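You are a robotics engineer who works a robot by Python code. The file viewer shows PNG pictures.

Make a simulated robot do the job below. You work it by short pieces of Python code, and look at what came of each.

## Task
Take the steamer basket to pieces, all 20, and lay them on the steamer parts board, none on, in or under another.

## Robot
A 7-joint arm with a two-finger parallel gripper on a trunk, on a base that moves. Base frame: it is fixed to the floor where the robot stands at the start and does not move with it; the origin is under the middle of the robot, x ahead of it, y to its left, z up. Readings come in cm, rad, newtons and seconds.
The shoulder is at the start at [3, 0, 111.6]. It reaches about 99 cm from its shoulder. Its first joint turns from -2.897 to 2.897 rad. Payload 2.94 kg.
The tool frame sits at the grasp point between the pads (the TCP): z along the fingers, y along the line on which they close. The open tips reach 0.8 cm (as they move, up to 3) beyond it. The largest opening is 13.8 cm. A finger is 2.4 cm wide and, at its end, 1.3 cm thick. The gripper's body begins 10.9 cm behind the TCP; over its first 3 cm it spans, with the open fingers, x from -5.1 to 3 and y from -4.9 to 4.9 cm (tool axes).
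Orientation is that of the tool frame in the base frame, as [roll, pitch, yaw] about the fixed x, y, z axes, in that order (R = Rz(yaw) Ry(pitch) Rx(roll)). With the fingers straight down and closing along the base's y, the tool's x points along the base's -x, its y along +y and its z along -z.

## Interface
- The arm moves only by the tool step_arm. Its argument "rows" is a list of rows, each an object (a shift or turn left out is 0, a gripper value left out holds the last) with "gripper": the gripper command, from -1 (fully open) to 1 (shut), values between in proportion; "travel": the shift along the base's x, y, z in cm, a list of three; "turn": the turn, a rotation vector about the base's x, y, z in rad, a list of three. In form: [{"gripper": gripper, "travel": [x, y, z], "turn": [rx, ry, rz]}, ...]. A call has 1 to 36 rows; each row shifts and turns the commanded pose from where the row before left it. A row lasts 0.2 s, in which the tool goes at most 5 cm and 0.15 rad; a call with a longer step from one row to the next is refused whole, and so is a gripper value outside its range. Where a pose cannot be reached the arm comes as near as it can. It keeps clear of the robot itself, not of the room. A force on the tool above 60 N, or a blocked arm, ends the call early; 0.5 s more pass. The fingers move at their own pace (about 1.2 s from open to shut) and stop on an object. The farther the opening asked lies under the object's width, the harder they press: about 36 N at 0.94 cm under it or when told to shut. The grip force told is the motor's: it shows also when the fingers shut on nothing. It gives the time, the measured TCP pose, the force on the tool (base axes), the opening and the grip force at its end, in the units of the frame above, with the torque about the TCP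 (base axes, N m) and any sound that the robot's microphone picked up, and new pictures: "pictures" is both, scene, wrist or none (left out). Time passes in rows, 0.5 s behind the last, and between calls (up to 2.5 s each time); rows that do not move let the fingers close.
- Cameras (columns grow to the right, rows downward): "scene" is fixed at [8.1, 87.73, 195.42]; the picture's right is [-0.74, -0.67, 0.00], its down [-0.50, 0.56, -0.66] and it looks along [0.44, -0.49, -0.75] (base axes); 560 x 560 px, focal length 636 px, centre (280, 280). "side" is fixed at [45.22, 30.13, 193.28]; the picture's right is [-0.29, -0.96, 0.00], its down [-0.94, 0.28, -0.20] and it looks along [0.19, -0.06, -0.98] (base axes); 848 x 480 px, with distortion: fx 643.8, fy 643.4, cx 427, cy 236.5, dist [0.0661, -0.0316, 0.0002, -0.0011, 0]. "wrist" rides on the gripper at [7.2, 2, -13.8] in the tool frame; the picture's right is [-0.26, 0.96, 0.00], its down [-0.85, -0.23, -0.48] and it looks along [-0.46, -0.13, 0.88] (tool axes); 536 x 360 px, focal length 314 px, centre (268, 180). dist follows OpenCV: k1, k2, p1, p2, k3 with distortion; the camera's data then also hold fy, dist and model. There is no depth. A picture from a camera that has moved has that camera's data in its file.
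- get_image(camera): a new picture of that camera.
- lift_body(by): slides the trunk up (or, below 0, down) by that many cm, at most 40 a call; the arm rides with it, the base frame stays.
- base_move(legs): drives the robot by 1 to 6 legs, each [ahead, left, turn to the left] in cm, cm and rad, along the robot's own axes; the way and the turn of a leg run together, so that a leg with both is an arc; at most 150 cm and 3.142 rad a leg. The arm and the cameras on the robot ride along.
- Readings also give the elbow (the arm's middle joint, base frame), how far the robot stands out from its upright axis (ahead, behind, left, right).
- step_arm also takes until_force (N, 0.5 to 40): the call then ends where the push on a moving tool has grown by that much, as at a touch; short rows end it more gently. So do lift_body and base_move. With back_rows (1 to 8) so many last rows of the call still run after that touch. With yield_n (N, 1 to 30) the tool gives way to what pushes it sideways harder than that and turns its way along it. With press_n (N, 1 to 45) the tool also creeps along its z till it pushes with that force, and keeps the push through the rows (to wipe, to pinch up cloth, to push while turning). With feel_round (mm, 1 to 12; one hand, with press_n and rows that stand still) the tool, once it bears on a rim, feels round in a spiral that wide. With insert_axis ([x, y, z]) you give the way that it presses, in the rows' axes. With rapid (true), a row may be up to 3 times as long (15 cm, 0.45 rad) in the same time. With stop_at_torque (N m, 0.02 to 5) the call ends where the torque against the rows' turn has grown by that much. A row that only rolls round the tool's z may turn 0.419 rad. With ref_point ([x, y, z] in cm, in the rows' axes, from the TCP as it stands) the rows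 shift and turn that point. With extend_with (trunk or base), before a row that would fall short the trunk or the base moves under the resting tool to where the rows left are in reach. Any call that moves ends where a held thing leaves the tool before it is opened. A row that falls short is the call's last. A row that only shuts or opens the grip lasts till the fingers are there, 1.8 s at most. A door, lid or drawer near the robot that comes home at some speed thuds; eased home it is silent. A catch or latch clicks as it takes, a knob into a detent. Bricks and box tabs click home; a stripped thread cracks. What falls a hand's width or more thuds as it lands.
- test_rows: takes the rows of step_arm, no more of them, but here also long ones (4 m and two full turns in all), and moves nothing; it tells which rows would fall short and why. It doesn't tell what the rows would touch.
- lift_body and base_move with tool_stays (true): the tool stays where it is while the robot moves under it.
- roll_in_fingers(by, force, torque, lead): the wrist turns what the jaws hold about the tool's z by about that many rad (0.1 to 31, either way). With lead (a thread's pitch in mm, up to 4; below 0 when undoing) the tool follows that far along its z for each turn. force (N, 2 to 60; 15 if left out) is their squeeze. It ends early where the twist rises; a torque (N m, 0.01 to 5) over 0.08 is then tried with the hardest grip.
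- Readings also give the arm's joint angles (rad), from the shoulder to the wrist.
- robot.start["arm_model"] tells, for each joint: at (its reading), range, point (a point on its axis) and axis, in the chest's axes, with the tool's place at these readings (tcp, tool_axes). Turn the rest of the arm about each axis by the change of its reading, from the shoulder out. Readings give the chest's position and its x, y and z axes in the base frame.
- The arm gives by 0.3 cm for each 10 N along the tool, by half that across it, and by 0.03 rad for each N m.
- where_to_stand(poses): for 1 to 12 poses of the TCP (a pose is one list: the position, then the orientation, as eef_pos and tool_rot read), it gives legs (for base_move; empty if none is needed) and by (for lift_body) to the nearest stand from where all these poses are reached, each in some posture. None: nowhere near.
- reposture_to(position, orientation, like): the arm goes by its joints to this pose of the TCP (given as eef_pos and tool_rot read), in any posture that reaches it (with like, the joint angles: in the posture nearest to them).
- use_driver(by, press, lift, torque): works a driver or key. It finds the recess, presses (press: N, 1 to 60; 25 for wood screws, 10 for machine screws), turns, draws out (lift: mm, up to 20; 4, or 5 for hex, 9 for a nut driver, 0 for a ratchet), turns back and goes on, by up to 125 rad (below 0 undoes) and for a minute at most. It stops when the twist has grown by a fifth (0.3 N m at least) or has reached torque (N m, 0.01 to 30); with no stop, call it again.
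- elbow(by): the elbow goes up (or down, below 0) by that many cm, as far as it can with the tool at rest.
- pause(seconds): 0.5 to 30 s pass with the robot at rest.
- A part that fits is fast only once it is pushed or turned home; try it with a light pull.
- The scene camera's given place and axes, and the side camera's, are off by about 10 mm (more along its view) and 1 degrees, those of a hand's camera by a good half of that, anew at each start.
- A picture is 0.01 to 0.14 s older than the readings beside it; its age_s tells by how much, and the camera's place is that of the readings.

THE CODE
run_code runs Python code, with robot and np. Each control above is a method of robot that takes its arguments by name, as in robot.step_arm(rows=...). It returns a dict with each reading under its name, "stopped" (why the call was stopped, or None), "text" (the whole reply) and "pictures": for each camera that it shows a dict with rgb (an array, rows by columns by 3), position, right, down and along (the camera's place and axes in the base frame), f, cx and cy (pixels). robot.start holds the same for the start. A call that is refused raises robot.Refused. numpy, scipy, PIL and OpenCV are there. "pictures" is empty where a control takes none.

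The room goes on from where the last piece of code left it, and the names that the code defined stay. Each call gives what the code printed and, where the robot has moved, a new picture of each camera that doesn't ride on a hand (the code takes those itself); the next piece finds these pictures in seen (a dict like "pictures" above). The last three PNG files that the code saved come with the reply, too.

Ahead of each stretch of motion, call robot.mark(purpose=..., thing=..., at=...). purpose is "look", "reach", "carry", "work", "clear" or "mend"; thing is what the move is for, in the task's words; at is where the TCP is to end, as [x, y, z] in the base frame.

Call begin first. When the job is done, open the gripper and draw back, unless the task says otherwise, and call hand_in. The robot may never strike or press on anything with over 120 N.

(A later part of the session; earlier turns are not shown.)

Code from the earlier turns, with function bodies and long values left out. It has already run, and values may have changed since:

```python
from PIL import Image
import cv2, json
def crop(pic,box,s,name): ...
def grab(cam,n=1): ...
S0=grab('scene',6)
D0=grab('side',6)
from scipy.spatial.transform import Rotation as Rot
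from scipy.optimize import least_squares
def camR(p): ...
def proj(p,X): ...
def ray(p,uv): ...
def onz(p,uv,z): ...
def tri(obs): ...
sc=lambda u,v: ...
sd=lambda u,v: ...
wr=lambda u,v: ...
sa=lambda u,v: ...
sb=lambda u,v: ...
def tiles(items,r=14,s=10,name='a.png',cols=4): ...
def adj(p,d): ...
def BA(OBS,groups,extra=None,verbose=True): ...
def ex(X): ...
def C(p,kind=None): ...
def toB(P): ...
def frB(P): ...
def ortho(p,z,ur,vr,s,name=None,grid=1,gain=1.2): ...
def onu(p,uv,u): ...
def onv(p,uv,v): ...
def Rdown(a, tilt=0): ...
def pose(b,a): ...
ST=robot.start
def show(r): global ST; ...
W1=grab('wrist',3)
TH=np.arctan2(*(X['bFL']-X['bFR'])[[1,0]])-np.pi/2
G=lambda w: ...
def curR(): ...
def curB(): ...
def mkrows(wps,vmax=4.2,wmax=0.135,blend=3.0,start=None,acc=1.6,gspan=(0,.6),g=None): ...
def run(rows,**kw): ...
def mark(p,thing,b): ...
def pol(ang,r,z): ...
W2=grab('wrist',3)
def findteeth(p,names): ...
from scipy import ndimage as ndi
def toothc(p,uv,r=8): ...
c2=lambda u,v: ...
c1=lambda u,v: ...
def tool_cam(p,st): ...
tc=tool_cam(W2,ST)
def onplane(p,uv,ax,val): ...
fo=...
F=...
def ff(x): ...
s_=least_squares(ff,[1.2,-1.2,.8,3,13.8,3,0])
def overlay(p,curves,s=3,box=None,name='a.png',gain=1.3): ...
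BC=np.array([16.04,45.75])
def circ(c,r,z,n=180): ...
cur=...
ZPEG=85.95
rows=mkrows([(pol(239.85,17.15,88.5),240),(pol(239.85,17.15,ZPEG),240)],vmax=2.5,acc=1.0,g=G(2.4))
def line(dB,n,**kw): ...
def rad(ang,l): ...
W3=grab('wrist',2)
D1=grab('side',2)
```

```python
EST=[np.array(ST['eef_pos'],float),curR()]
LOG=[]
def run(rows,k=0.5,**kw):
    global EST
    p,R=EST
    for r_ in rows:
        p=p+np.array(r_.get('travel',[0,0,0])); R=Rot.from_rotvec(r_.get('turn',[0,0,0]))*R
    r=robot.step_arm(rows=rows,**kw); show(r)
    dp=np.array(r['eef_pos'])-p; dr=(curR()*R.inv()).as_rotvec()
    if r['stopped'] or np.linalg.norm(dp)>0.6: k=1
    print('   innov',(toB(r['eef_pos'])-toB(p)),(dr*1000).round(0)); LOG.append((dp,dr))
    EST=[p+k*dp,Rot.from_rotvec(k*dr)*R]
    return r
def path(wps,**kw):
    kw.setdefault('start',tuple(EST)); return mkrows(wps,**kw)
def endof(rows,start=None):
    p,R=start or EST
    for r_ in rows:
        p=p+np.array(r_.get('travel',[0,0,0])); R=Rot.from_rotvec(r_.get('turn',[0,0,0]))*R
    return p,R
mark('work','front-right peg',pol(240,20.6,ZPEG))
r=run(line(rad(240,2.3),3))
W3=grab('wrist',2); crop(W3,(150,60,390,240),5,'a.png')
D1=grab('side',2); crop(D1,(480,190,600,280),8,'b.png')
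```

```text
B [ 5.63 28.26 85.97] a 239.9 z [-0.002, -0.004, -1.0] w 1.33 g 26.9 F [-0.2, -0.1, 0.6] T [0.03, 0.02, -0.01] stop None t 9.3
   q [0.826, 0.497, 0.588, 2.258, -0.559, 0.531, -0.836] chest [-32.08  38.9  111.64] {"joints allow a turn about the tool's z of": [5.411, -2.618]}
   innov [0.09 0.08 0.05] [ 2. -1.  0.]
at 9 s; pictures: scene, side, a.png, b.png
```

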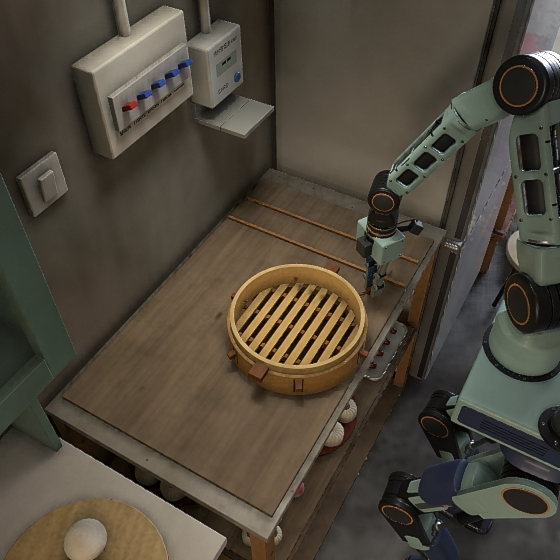

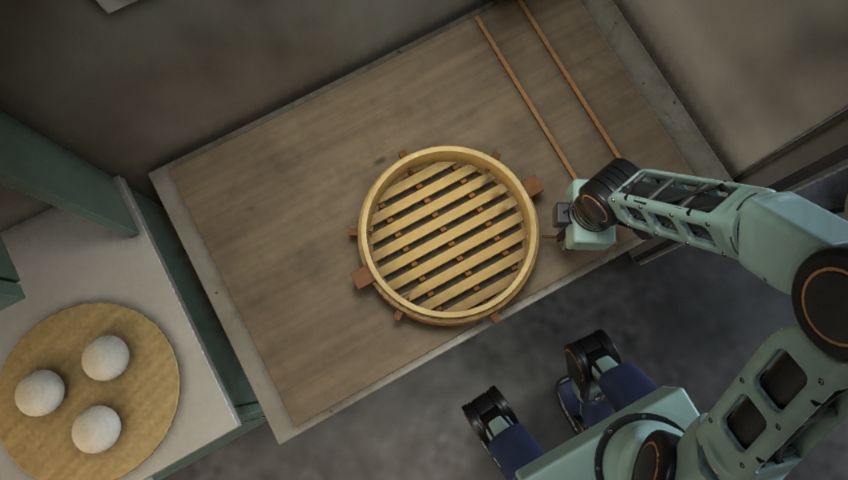

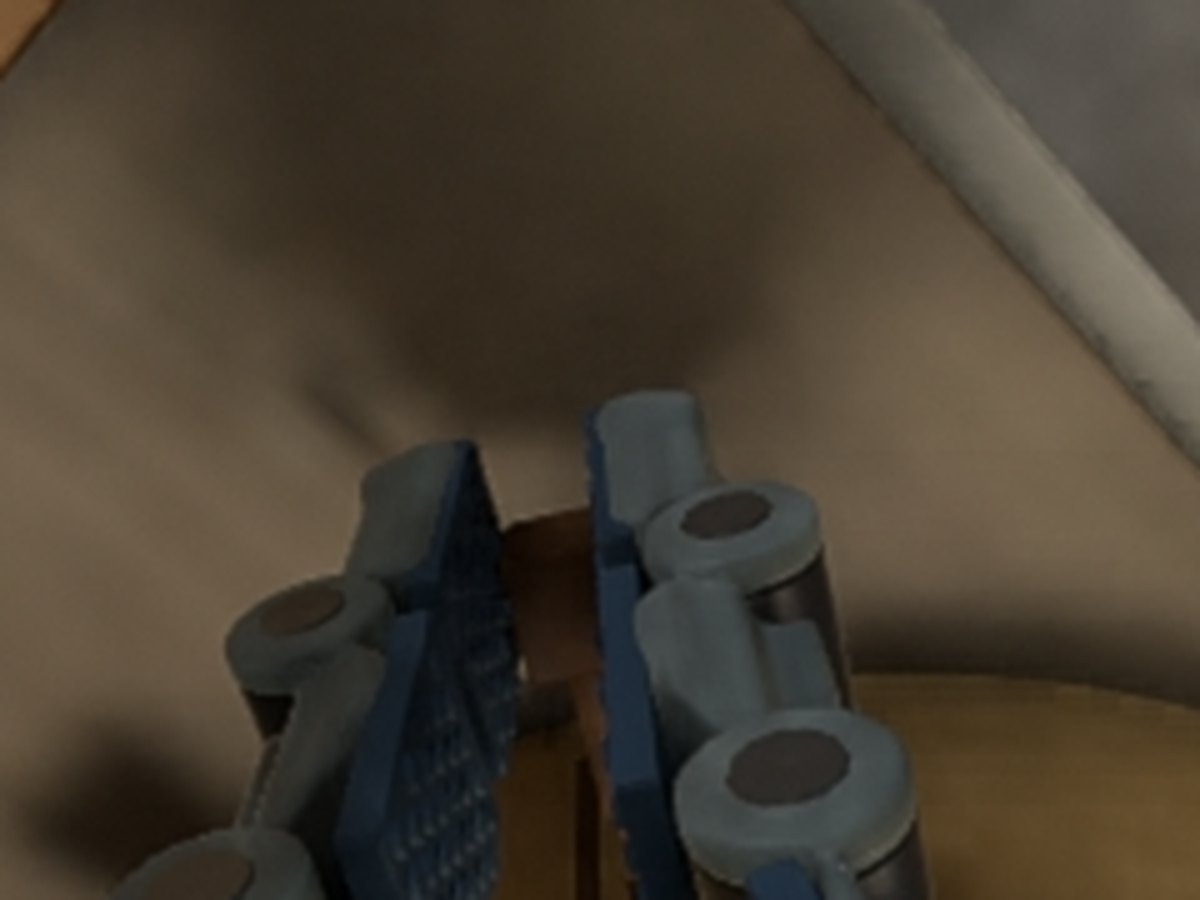

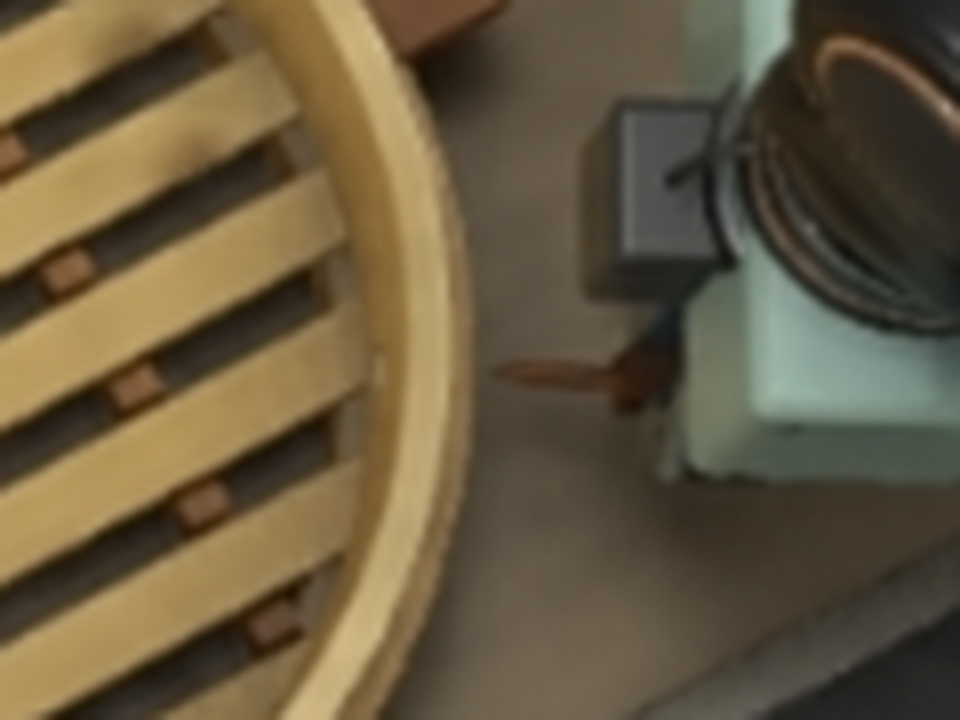

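```python
mark('carry','front-right peg',(8,75.5,81.85))
rows=path([(pol(240,21.2,94),235),((8,68,94),185),((8,75.5,90),180),((8,75.5,82.6),180)],blend=[3.5,5,4])
print(len(rows),robot.test_rows(rows=rows)['text'])
r=run(rows)
r=run(line([0,0,-1.05],7),until_force=2)
print(r['text'])
W3=grab('wrist',2); crop(W3,(150,60,390,240),5,'a.png')
```

```text
18 every row is in reach
B [ 7.85 75.52 82.77] a 180.1 z [0.004, 0.0, -1.0] w 1.33 g 26.6 F [0.0, -0.2, -0.1] T [0.0, 0.01, 0.0] stop None t 13.3
   q [-0.422, 0.829, 0.482, 1.703, -0.536, 0.742, 1.178] chest [-32.07  38.91 111.64] {"joints allow a turn about the tool's z of": [2.967, -4.538]}
   innov [-0.15  0.02  0.17] [ 0. -4.  2.]
B [ 7.94 75.47 82.28] a 180.1 z [0.002, -0.0, -1.0] w 1.33 g 26.7 F [0.1, 0.2, 0.6] T [0.0, 0.01, -0.02] stop stopped in row 5: the force on the tool changed by as much as was asked; the commanded pose now lies on the row's line, as far along as the tool got t 14.8
   q [-0.426, 0.84, 0.475, 1.7, -0.539, 0.733, 1.178] chest [-32.07  38.92 111.64] {"joints allow a turn about the tool's z of": [2.967, -4.538], 'stopped in row 5': "the force on the tool changed by as much as was asked; the commanded pose now lies on the row's line, as far along as the tool got"}
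   innov [ 0.01 -0.05  0.65] [-0. -0.  1.]
time_s: 14.8
eef_pos: [52.09, 48.21, 82.28]
tool_rot: [-3.141, 0.002, -2.933]
contact_force: [0.1, 0.2, 0.6]
ft_torque: [0.0, 0.01, -0.02]
width: 1.33
grip_force: 26.7
joint angles: [-0.426, 0.84, 0.475, 1.7, -0.539, 0.733, 1.178]
elbow: [45.62, 23.42, 133.38]
joints allow a turn about the tool's z of: [2.967, -4.538]
trunk travel left (down, up): [-33.7, 11.7]
robot x, y, heading: [20.25, 4.59, 0.209]
stands out: [45.4, 28.3, 41.4, 28.3]
chest position: [20.45, 4.22, 111.64]
chest axes: [[0.9771, 0.2128, 0.0], [-0.2128, 0.9771, 0.0], [0.0, 0.0, 1.0]]
stopped in row 5: the force on the tool changed by as much as was asked; the commanded pose now lies on the row's line, as far along as the tool got
at 15 s; pictures: scene, side, a.png
```

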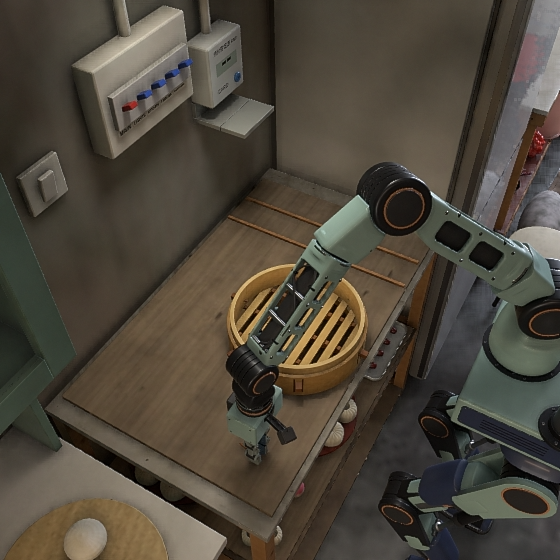

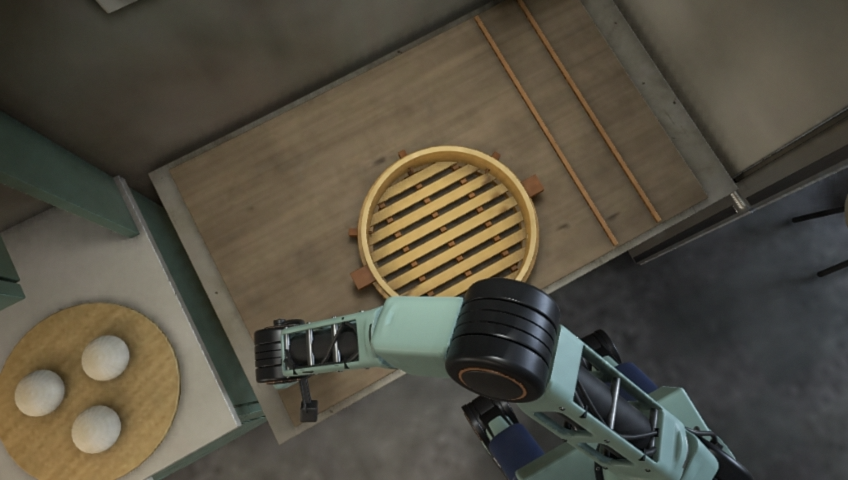

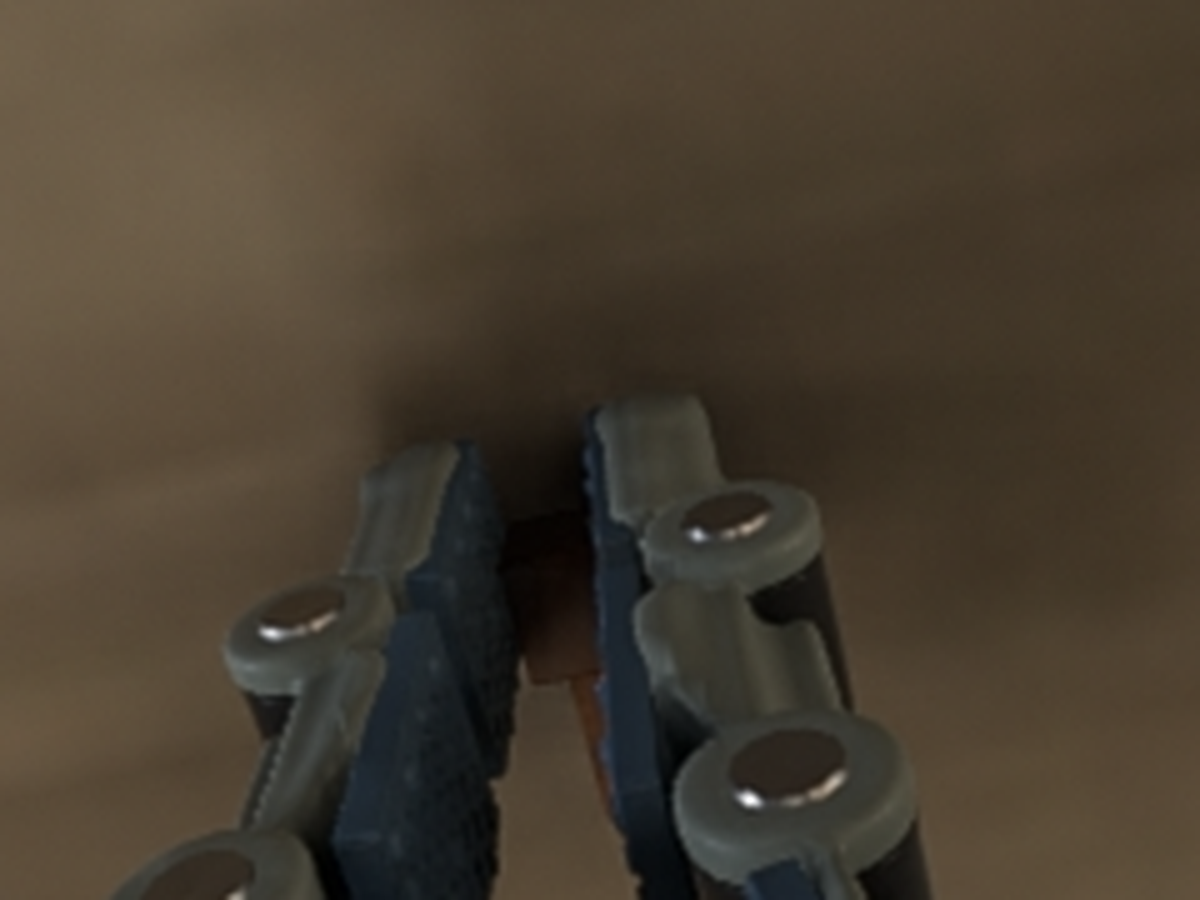

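```python
crop(W3,(235,135,285,215),14,'a.png')
im=np.array(Image.open('a.png')).astype(float); Image.fromarray(np.clip(im*3,0,255).astype(np.uint8)).save('a.png')
c3=lambda u,v:np.array([150+u/5,60+v/5])
for n,q in dict(innerTopL=c3(528,684),outerTopL=c3(508,562),outerBotL=c3(503,526),tipL=c3(472,438)).items(): print(n,onplane(tc,q,1,-0.63))
```

```text
innerTopL [-0.9  -0.63  1.24]
outerTopL [ 0.06 -0.63  2.35]
outerBotL [ 0.33 -0.63  2.75]
tipL [ 1.51 -0.63  2.59]
at 15 s; pictures: a.png
```

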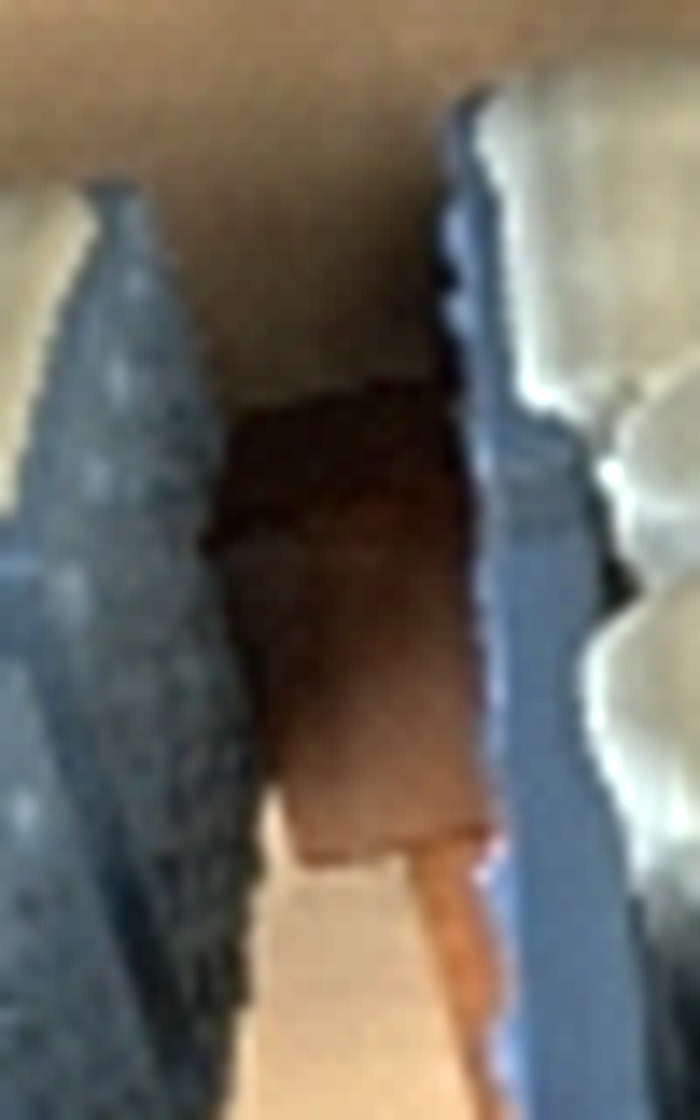

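```python
ZB=79.05; ZPEG=86.25; ZPP=82.35
def release(w,thing,up=0):
    mark('clear',thing,toB(EST[0])+[0,0,up]); return run([{'gripper':G(w)}])
def peg_grip(ang,a,thing,via=()):
    b=toB(EST[0]); mark('reach',thing,pol(ang,17.1,ZPEG))
    rows=[{'gripper':G(2.5)}]+path([((b[0],b[1],93.5),None)]+list(via)+[(pol(ang,17.6,93.5),a),(pol(ang,17.15,89),a),(pol(ang,17.15,ZPEG),a)],blend=[4]+[5]*len(via)+[3,1])
    t=robot.test_rows(rows=rows)['text']; print(len(rows),t)
    assert t.startswith('every')
    return run(rows+[{'gripper':G(0.4)}])
r=peg_grip(120,120,'front-left peg')
W3=grab('wrist',2); crop(W3,(100,0,440,300),4,'a.png')
```

```text
16 every row is in reach
B [ 7.49 60.48 86.  ] a 120.1 z [-0.003, -0.004, -1.0] w 1.33 g 26.9 F [-2.2, -1.0, 0.3] T [-0.01, 0.02, -0.01] stop None t 19.6
   q [-0.293, 0.541, 0.274, 2.053, -0.255, 0.583, 1.798] chest [-32.08  38.9  111.58] {"joints allow a turn about the tool's z of": [2.443, -5.585]}
   innov [ 0.02 -0.12 -0.25] [-4.  3.  2.]
at 20 s; pictures: scene, side, a.png
```

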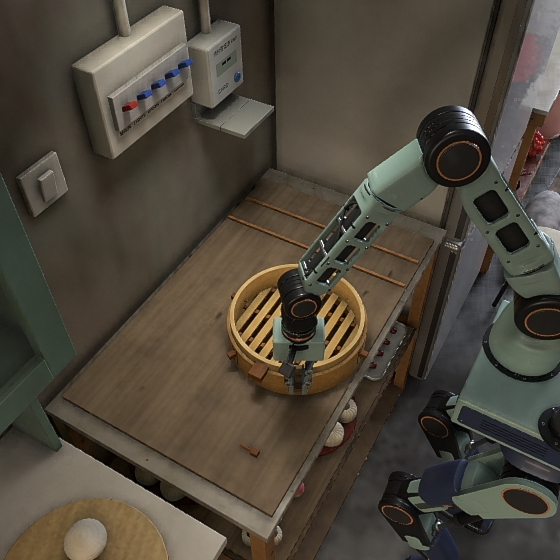

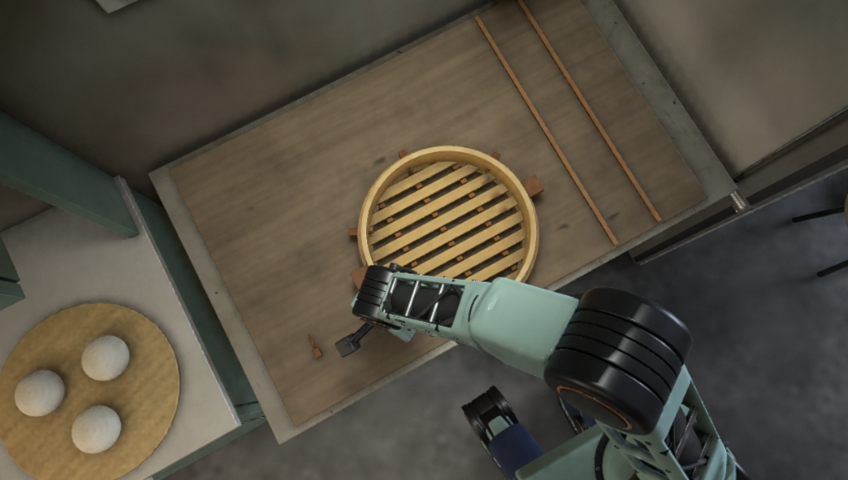

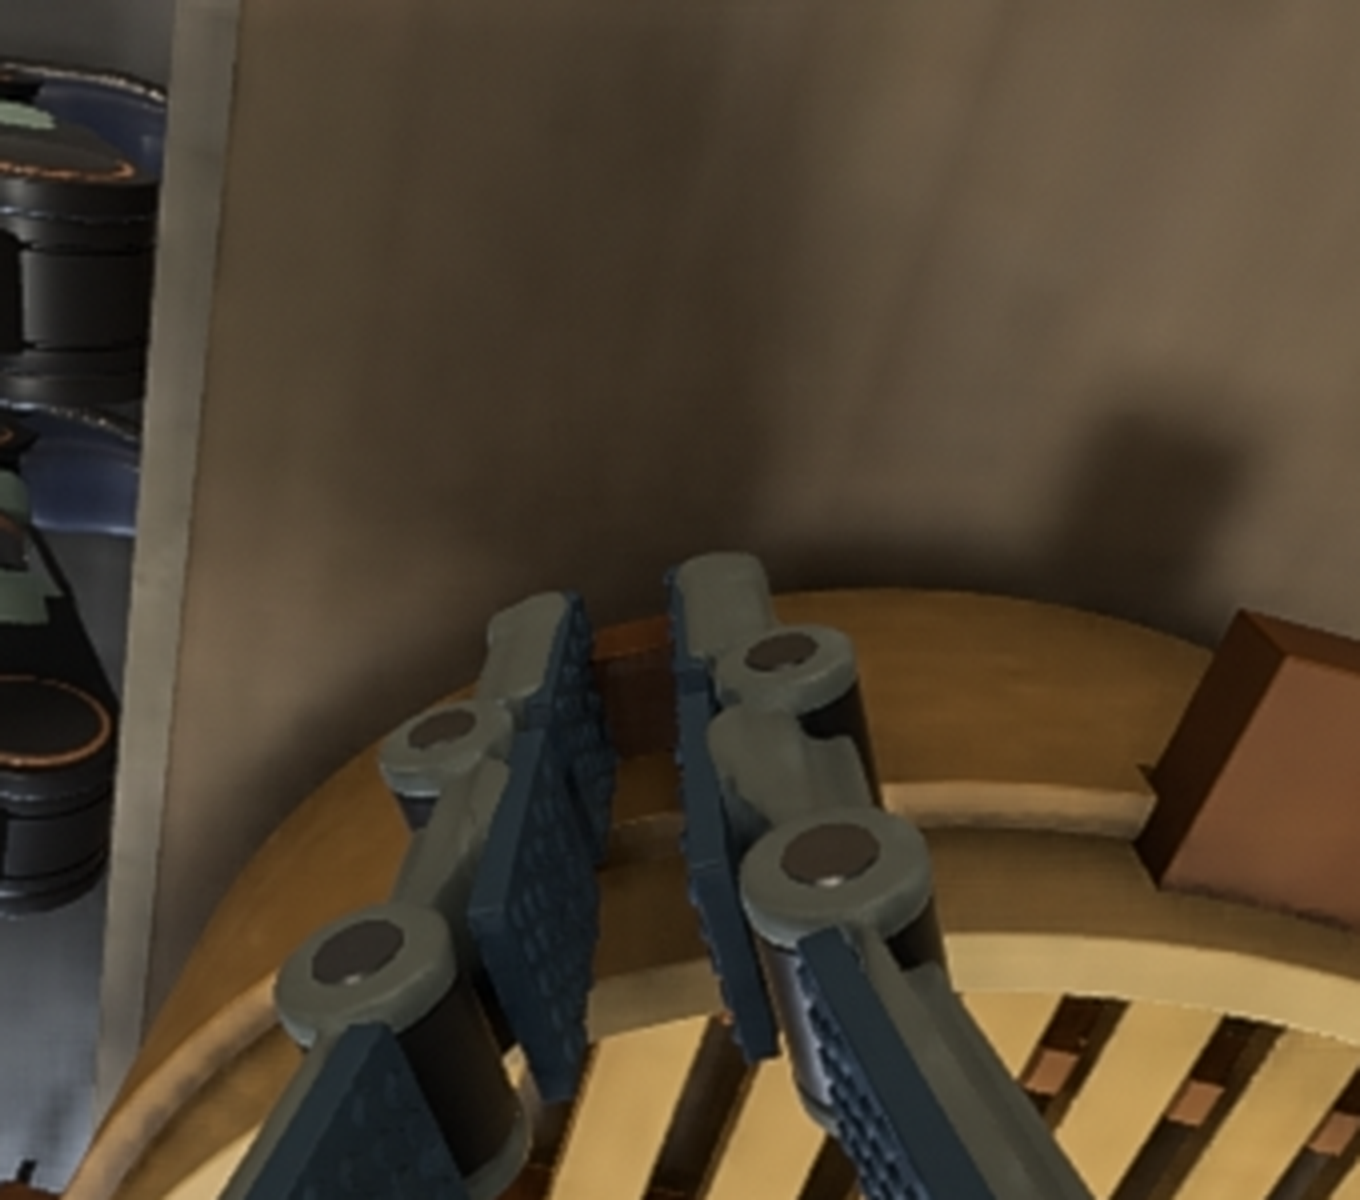

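```python
def peg_pull(ang,thing,l=3.4):
    mark('work',thing,pol(ang,17.1+l,ZPEG))
    r=run(line(rad(ang,l),7),until_force=5)
    assert not r['stopped'] and r['width']>1.0
def peg_place(thing,wps,dst,a=180,blend=3):
    mark('carry',thing,(*dst,ZPP))
    rows=path(list(wps)+[((*dst,ZPP+2.5),a),((*dst,ZPP),a)],blend=blend)
    last=rows.pop(); h={k:[x/2 for x in v] for k,v in last.items()}; rows+=[h,h]
    t=robot.test_rows(rows=rows)['text']; print(len(rows),t); assert t.startswith('every')
    return run(rows)
peg_pull(120,'front-left peg')
peg_place('front-left peg',[((5.5,68.5,86.2),150)],(8,71))
W3=grab('wrist',2); crop(W3,(100,0,440,300),3,'a.png')
```

```text
B [ 5.83 63.65 86.01] a 120.1 z [0.0, 0.0, -1.0] w 1.33 g 26.3 F [0.8, -0.6, -0.7] T [-0.02, -0.03, 0.02] stop None t 21.5
   q [-0.361, 0.55, 0.293, 2.046, -0.279, 0.583, 1.899] chest [-32.1   38.98 111.55] {"joints allow a turn about the tool's z of": [2.269, -5.585]}
   innov [ 0.06  0.16 -0.11] [ 2. -2.  1.]
12 every row is in reach
B [ 8.04 70.95 82.36] a 180.1 z [0.002, 0.001, -1.0] w 1.33 g 26.5 F [-0.1, -0.2, 0.9] T [0.02, 0.0, -0.01] stop None t 24.2
   q [-0.328, 0.784, 0.49, 1.822, -0.564, 0.674, 1.154] chest [-32.11  38.98 111.5 ] {"joints allow a turn about the tool's z of": [3.142, -4.538]}
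   innov [ 0.04 -0.05  0.01] [ 1. -2.  2.]
at 24 s; pictures: scene, side, a.png
```

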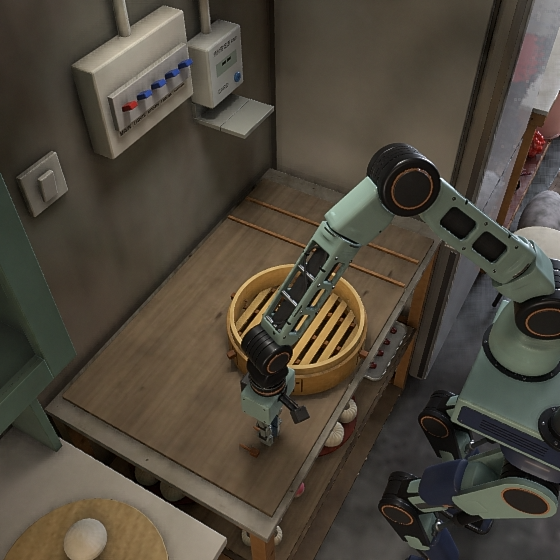

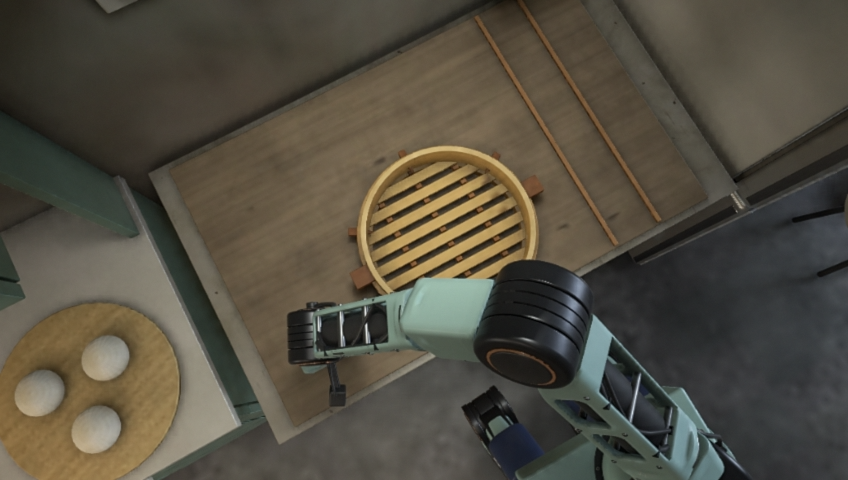

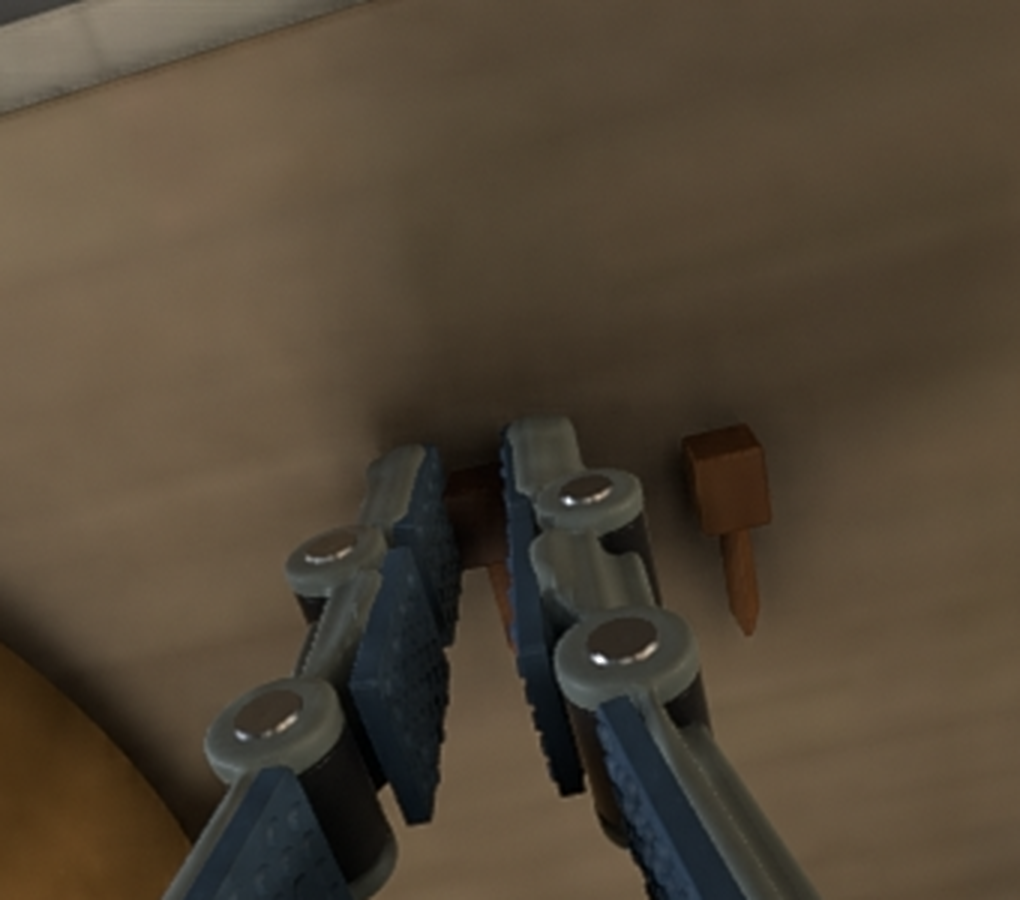

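```python
BC0=BC.copy()
def samp(p,Pb,blur=0.8):
    g=p.setdefault('_g%g'%blur,None)
    if g is None: g=p['_g%g'%blur]=cv2.GaussianBlur(p['rgb'].astype(np.float32).mean(2),(0,0),blur)
    uv=proj(C(p),frB(Pb))-.5
    return ndi.map_coordinates(g,[uv[:,1],uv[:,0]],order=1,mode='nearest')
def track(cur_,ref,Pb,c0=None,x0=(0,0,0)):
    c0=BC0 if c0 is None else c0
    a=samp(ref,Pb)
    def f(x):
        c,s=np.cos(x[2]),np.sin(x[2]); Q=Pb.copy(); Q[:,:2]=(Pb[:,:2]-c0)@np.array([[c,s],[-s,c]])+c0+x[:2]
        return samp(cur_,Q)*x[3]-a
    r=least_squares(f,[*x0,1],loss='cauchy',f_scale=6,x_scale=[.1,.1,.005,.01],diff_step=None)
    return np.r_[r.x[:2],np.degrees(r.x[2])],np.median(np.abs(r.fun))
g_=np.mgrid[-11:11:.15,-11:11:.15].reshape(2,-1).T; g_=g_[np.linalg.norm(g_,axis=1)<11]
FLOOR=np.c_[g_+BC0,np.full(len(g_),81.6)]
RING=np.vstack([circ(BC0,r_,87.6,400) for r_ in np.arange(13.3,15.2,.15)])
def basket():
    d=grab('side',2); s=grab('scene',2)
    print('side',*track(d,D0,np.vstack([FLOOR,RING])),'scene',*track(s,S0,np.vstack([FLOOR,RING])))
basket()
```

```text
side [ 0.04  0.05 -0.24] 1.5807871863928966 scene [ 0.04  0.04 -0.24] 6.683497653935284
at 24 s; pictures: none, as the robot has not moved
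```

```python
BC=BC0+[.04,.05]; BA_=-0.24
def Rt(a,tilt,tdir):
    # fingers lean so that the tips point toward board direction tdir (deg)
    t=TH+np.radians(tdir); ax=np.cross([0,0,-1.],[np.cos(t),np.sin(t),0])
    return Rot.from_rotvec(ax*np.radians(tilt))*Rot.from_matrix(Rdown(a))
b=toB(EST[0])
for tl in (0,3,4,5,6):
    R_=Rt(180,tl,180); r0=17.15+0.03*tl-3.1*np.sin(np.radians(tl))
    rows=path([((b[0],b[1],92),None),(pol(180,r0+.6,92.5),R_),(pol(180,r0,89),R_),(pol(180,r0,ZPEG),R_),(pol(180,r0+3.3,ZPEG),R_),(pol(165,r0+3.8,ZPEG),R_),(pol(140,r0+5,ZPEG),R_)],blend=[4,3,1,0,0,2,2])
    print(tl,len(rows),robot.test_rows(rows=rows)['text'])
```

```text
0 17 would fall short: row 12 (row 12: joint 4 at its end (1 is at the shoulder); short by 0.9 cm and 0.0 rad; another posture of the arm reaches the last pose; with extend_with the robot looks for a place from which the rows are in reach)
3 17 every row is in reach
4 17 every row is in reach
5 17 every row is in reach
6 17 every row is in reach
at 24 s; pictures: scene, side
```

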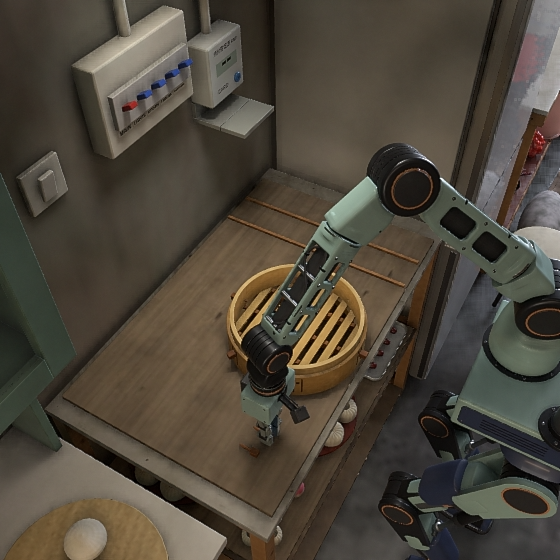

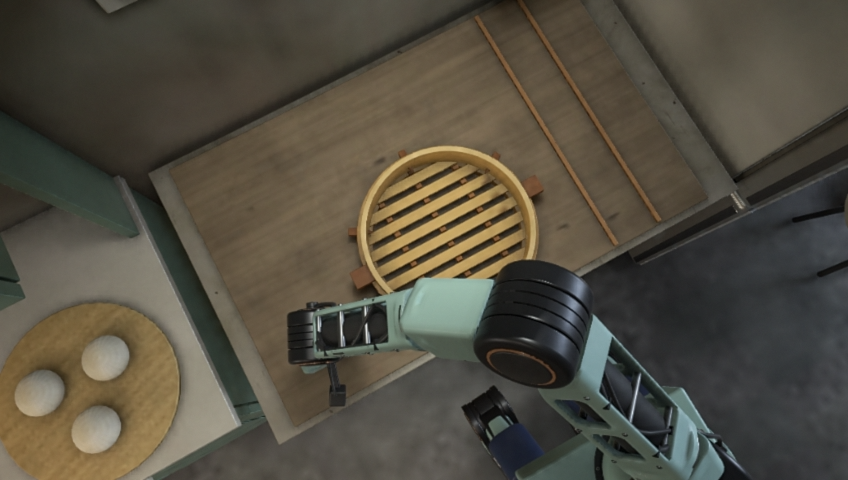

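```python
tl=4; R_=Rt(180+BA_,tl,180); r0=17.2+0.03*tl-3.1*np.sin(np.radians(tl)); an=180+BA_
mark('clear','front-left peg',(b[0],b[1],ZPP)); 
mark('reach','near peg',pol(an,r0,ZPEG))
rows=[{'gripper':G(2.5)}]+path([((b[0],b[1],90),None),((0,58,92.5),R_),(pol(an,r0+.7,92),R_),(pol(an,r0+.1,88.6),R_),(pol(an,r0,ZPEG),R_)],blend=[3,5,3,1])
t=robot.test_rows(rows=rows)['text']; print(t); assert t.startswith('every')
run(rows+[{'gripper':G(0.4)}])
W3=grab('wrist',2); crop(W3,(100,0,440,300),3,'a.png')
assert 1.1<ST['width']<1.5 and np.linalg.norm(ST['contact_force'])<6
peg_pull(an,'near peg',3.3)
peg_place('near peg',[((-4.3,56,86.3),R_),((4.5,66.5,86.2),R_)],(8,66.5),a=R_,blend=[4,4,2])
W3=grab('wrist',2); crop(W3,(100,0,536,300),3,'b.png')
basket()
```

```text
every row is in reach
B [-1.13 45.73 86.26] a 179.9 z [-0.071, -0.013, -0.997] w 1.33 g 26.8 F [-0.9, 1.0, -0.7] T [0.03, 0.1, 0.01] stop None t 28.7
   q [0.319, 0.382, 0.576, 2.44, -0.407, 0.48, 0.613] chest [-32.11  38.99 111.58] {"joints allow a turn about the tool's z of": [3.84, -4.363]}
   innov [-0.1  -0.14  0.01] [1. 3. 3.]
B [-4.27 45.72 86.24] a 179.7 z [-0.068, -0.012, -0.998] w 1.33 g 27.5 F [-0.4, 0.0, 0.6] T [0.01, -0.04, 0.01] stop None t 30.5
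   q [0.307, 0.328, 0.583, 2.536, -0.393, 0.424, 0.637] chest [-32.11  38.97 111.58] {"joints allow a turn about the tool's z of": [3.84, -4.363]}
   innov [ 0.11 -0.1  -0.02] [ 1. -2. -3.]
11 every row is in reach
B [ 7.87 66.63 82.37] a 179.7 z [-0.068, -0.012, -0.998] w 1.33 g 27.1 F [-1.2, 0.0, 1.3] T [0.03, 0.03, 0.0] stop None t 32.9
   q [-0.229, 0.766, 0.485, 1.862, -0.463, 0.688, 0.99] chest [-32.12  38.96 111.58] {"joints allow a turn about the tool's z of": [3.142, -4.538]}
   innov [-0.13  0.13  0.02] [ 2. -0. -1.]
side [-0.19 -0.02  0.03] 3.092412168836155 scene [-0.2  -0.02  0.01] 6.4610355898757135
at 33 s; pictures: scene, side, a.png, b.png
```

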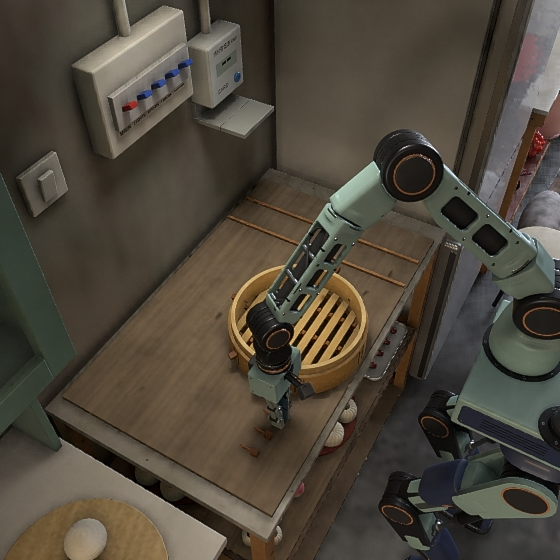

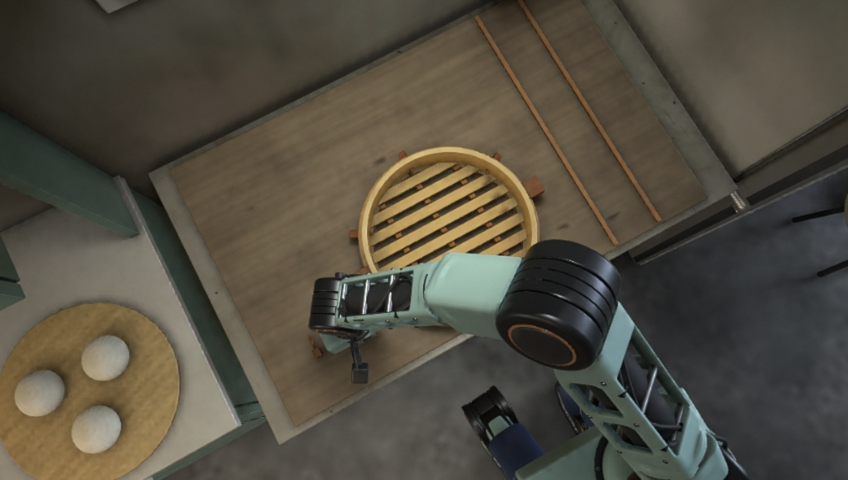

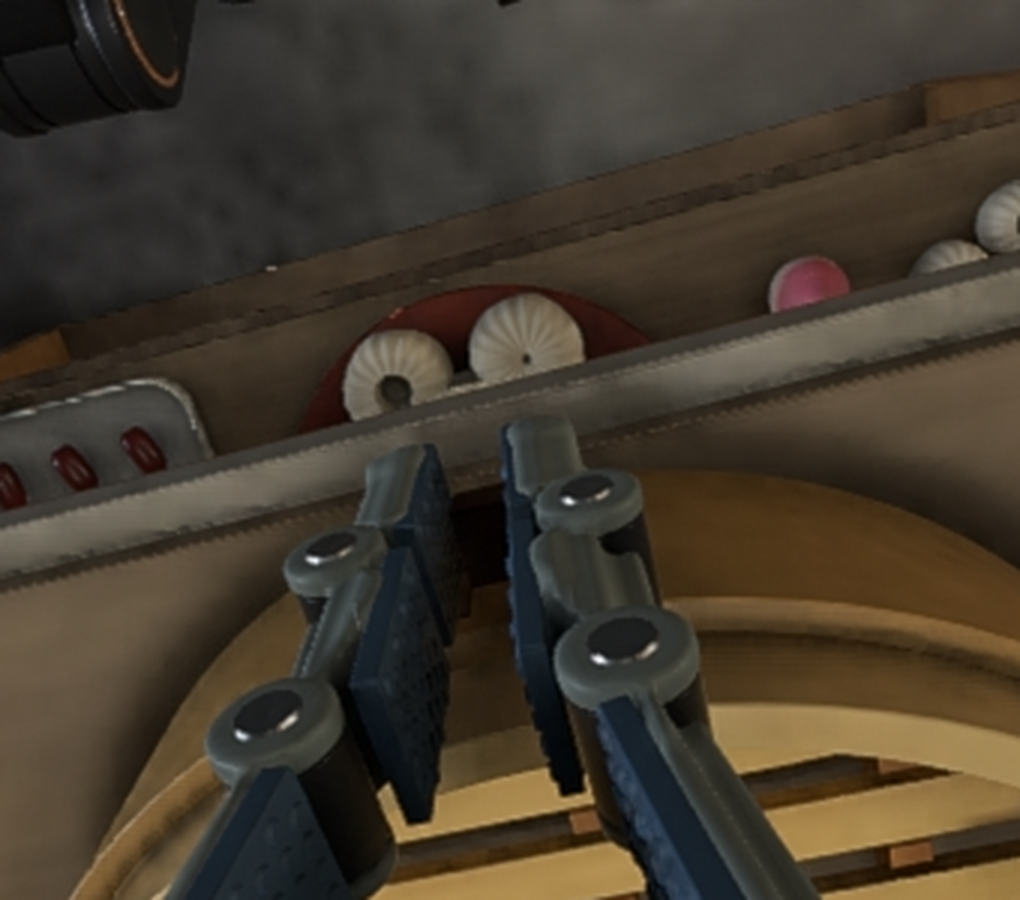

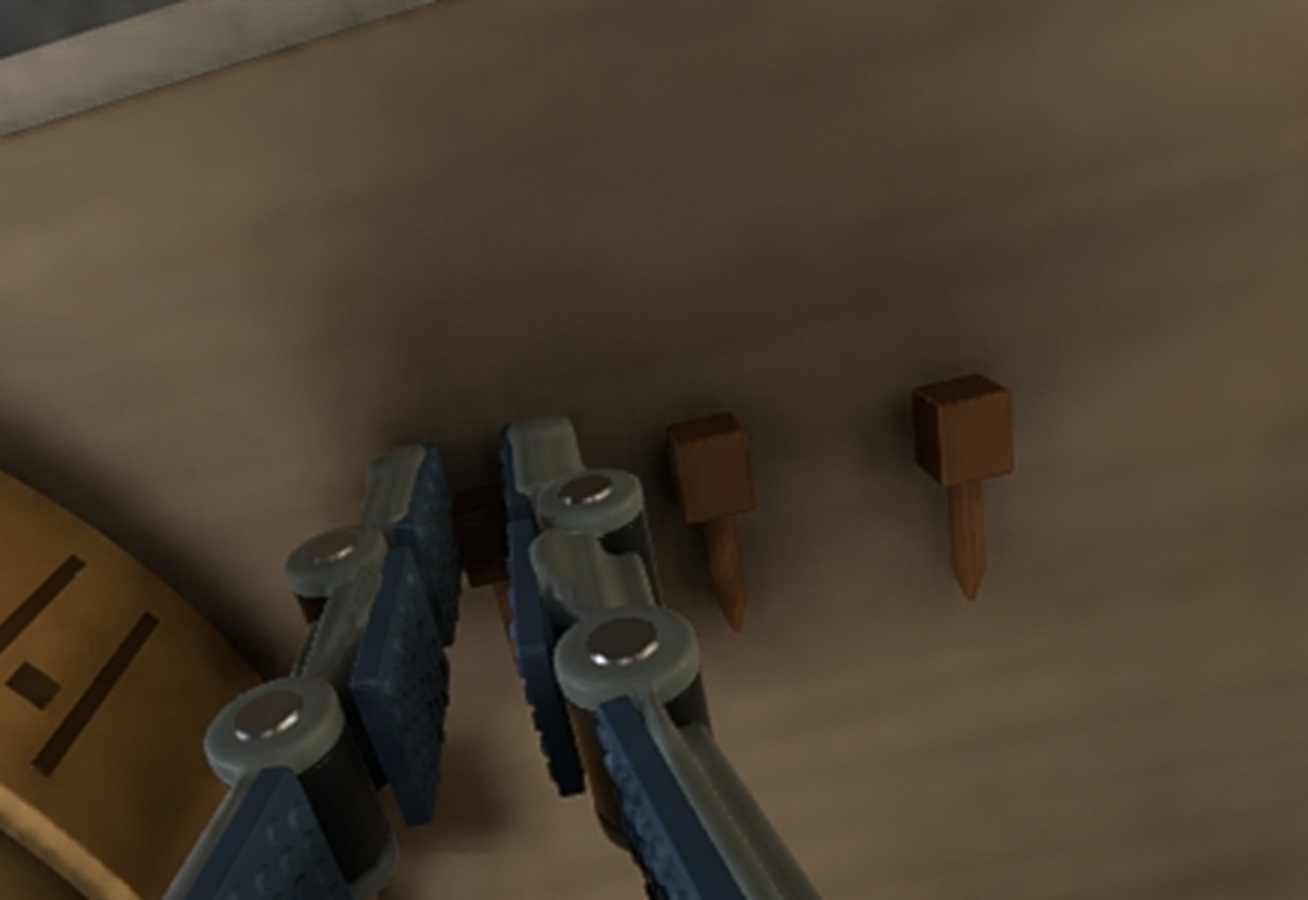

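```python
BC=BC0+[-.19,-.02]; BA_=0.02
def peg_grip(ang,a,thing,via=(),r0=17.3,zh=93.5):
    b=toB(EST[0]); mark('reach',thing,pol(ang,r0,ZPEG))
    rows=[{'gripper':G(2.5)}]+path([((b[0],b[1],zh),None)]+list(via)+[(pol(ang,r0+.5,zh),a),(pol(ang,r0+.05,89),a),(pol(ang,r0,ZPEG),a)],blend=[4]+[5]*len(via)+[3,1])
    t=robot.test_rows(rows=rows)['text']; print(len(rows),t)
    assert t.startswith('every')
    run(rows+[{'gripper':G(0.4)}])
    assert 1.1<ST['width']<1.5 and np.linalg.norm(ST['contact_force'])<6
peg_grip(60,240,'back-left peg')
W3=grab('wrist',2); crop(W3,(100,0,440,300),3,'a.png')
peg_pull(60,'back-left peg',3.3)
peg_place('back-left peg',[((25,70,86.3),225),((19,76.5,86),185)],(18.5,77),blend=[4,3,2])
W3=grab('wrist',2); crop(W3,(0,0,536,300),2.5,'b.png')
basket()
```

```text
16 every row is in reach
B [24.47 60.99 86.21] a 239.8 z [-0.002, -0.002, -1.0] w 1.33 g 29.1 F [-3.3, 1.1, 1.1] T [0.03, 0.09, -0.07] stop None t 37.4
   q [0.056, 0.963, 0.714, 1.431, -0.691, 1.009, -0.215] chest [-32.08  38.99 111.49] {"joints allow a turn about the tool's z of": [4.189, -2.967]}
   innov [-0.03  0.28 -0.04] [-2.  2. -4.]
B [26.33 63.56 86.28] a 239.8 z [0.002, -0.003, -1.0] w 1.33 g 28.8 F [0.0, 0.7, 0.1] T [0.03, 0.02, 0.0] stop None t 39.4
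   q [-0.016, 1.023, 0.703, 1.299, -0.688, 1.065, -0.223] chest [-32.07  38.99 111.49] {"joints allow a turn about the tool's z of": [4.189, -2.967]}
   innov [ 0.2  -0.15  0.05] [-2. -3. -2.]
12 every row is in reach
B [18.38 77.07 82.25] a 180.3 z [0.001, -0.001, -1.0] w 1.33 g 28.3 F [0.6, 0.3, 1.5] T [0.0, -0.01, 0.0] stop None t 42.1
   q [-0.396, 1.03, 0.473, 1.281, -0.506, 0.948, 0.97] chest [-32.17  38.9  111.63] {"joints allow a turn about the tool's z of": [2.793, -4.189]}
   innov [-0.12  0.07 -0.1 ] [-1. -1.  5.]
side [-0.03 -0.08 -0.67] 2.2154387336635253 scene [-0.03 -0.07 -0.67] 2.0669218156936786
at 42 s; pictures: scene, side, a.png, b.png
```

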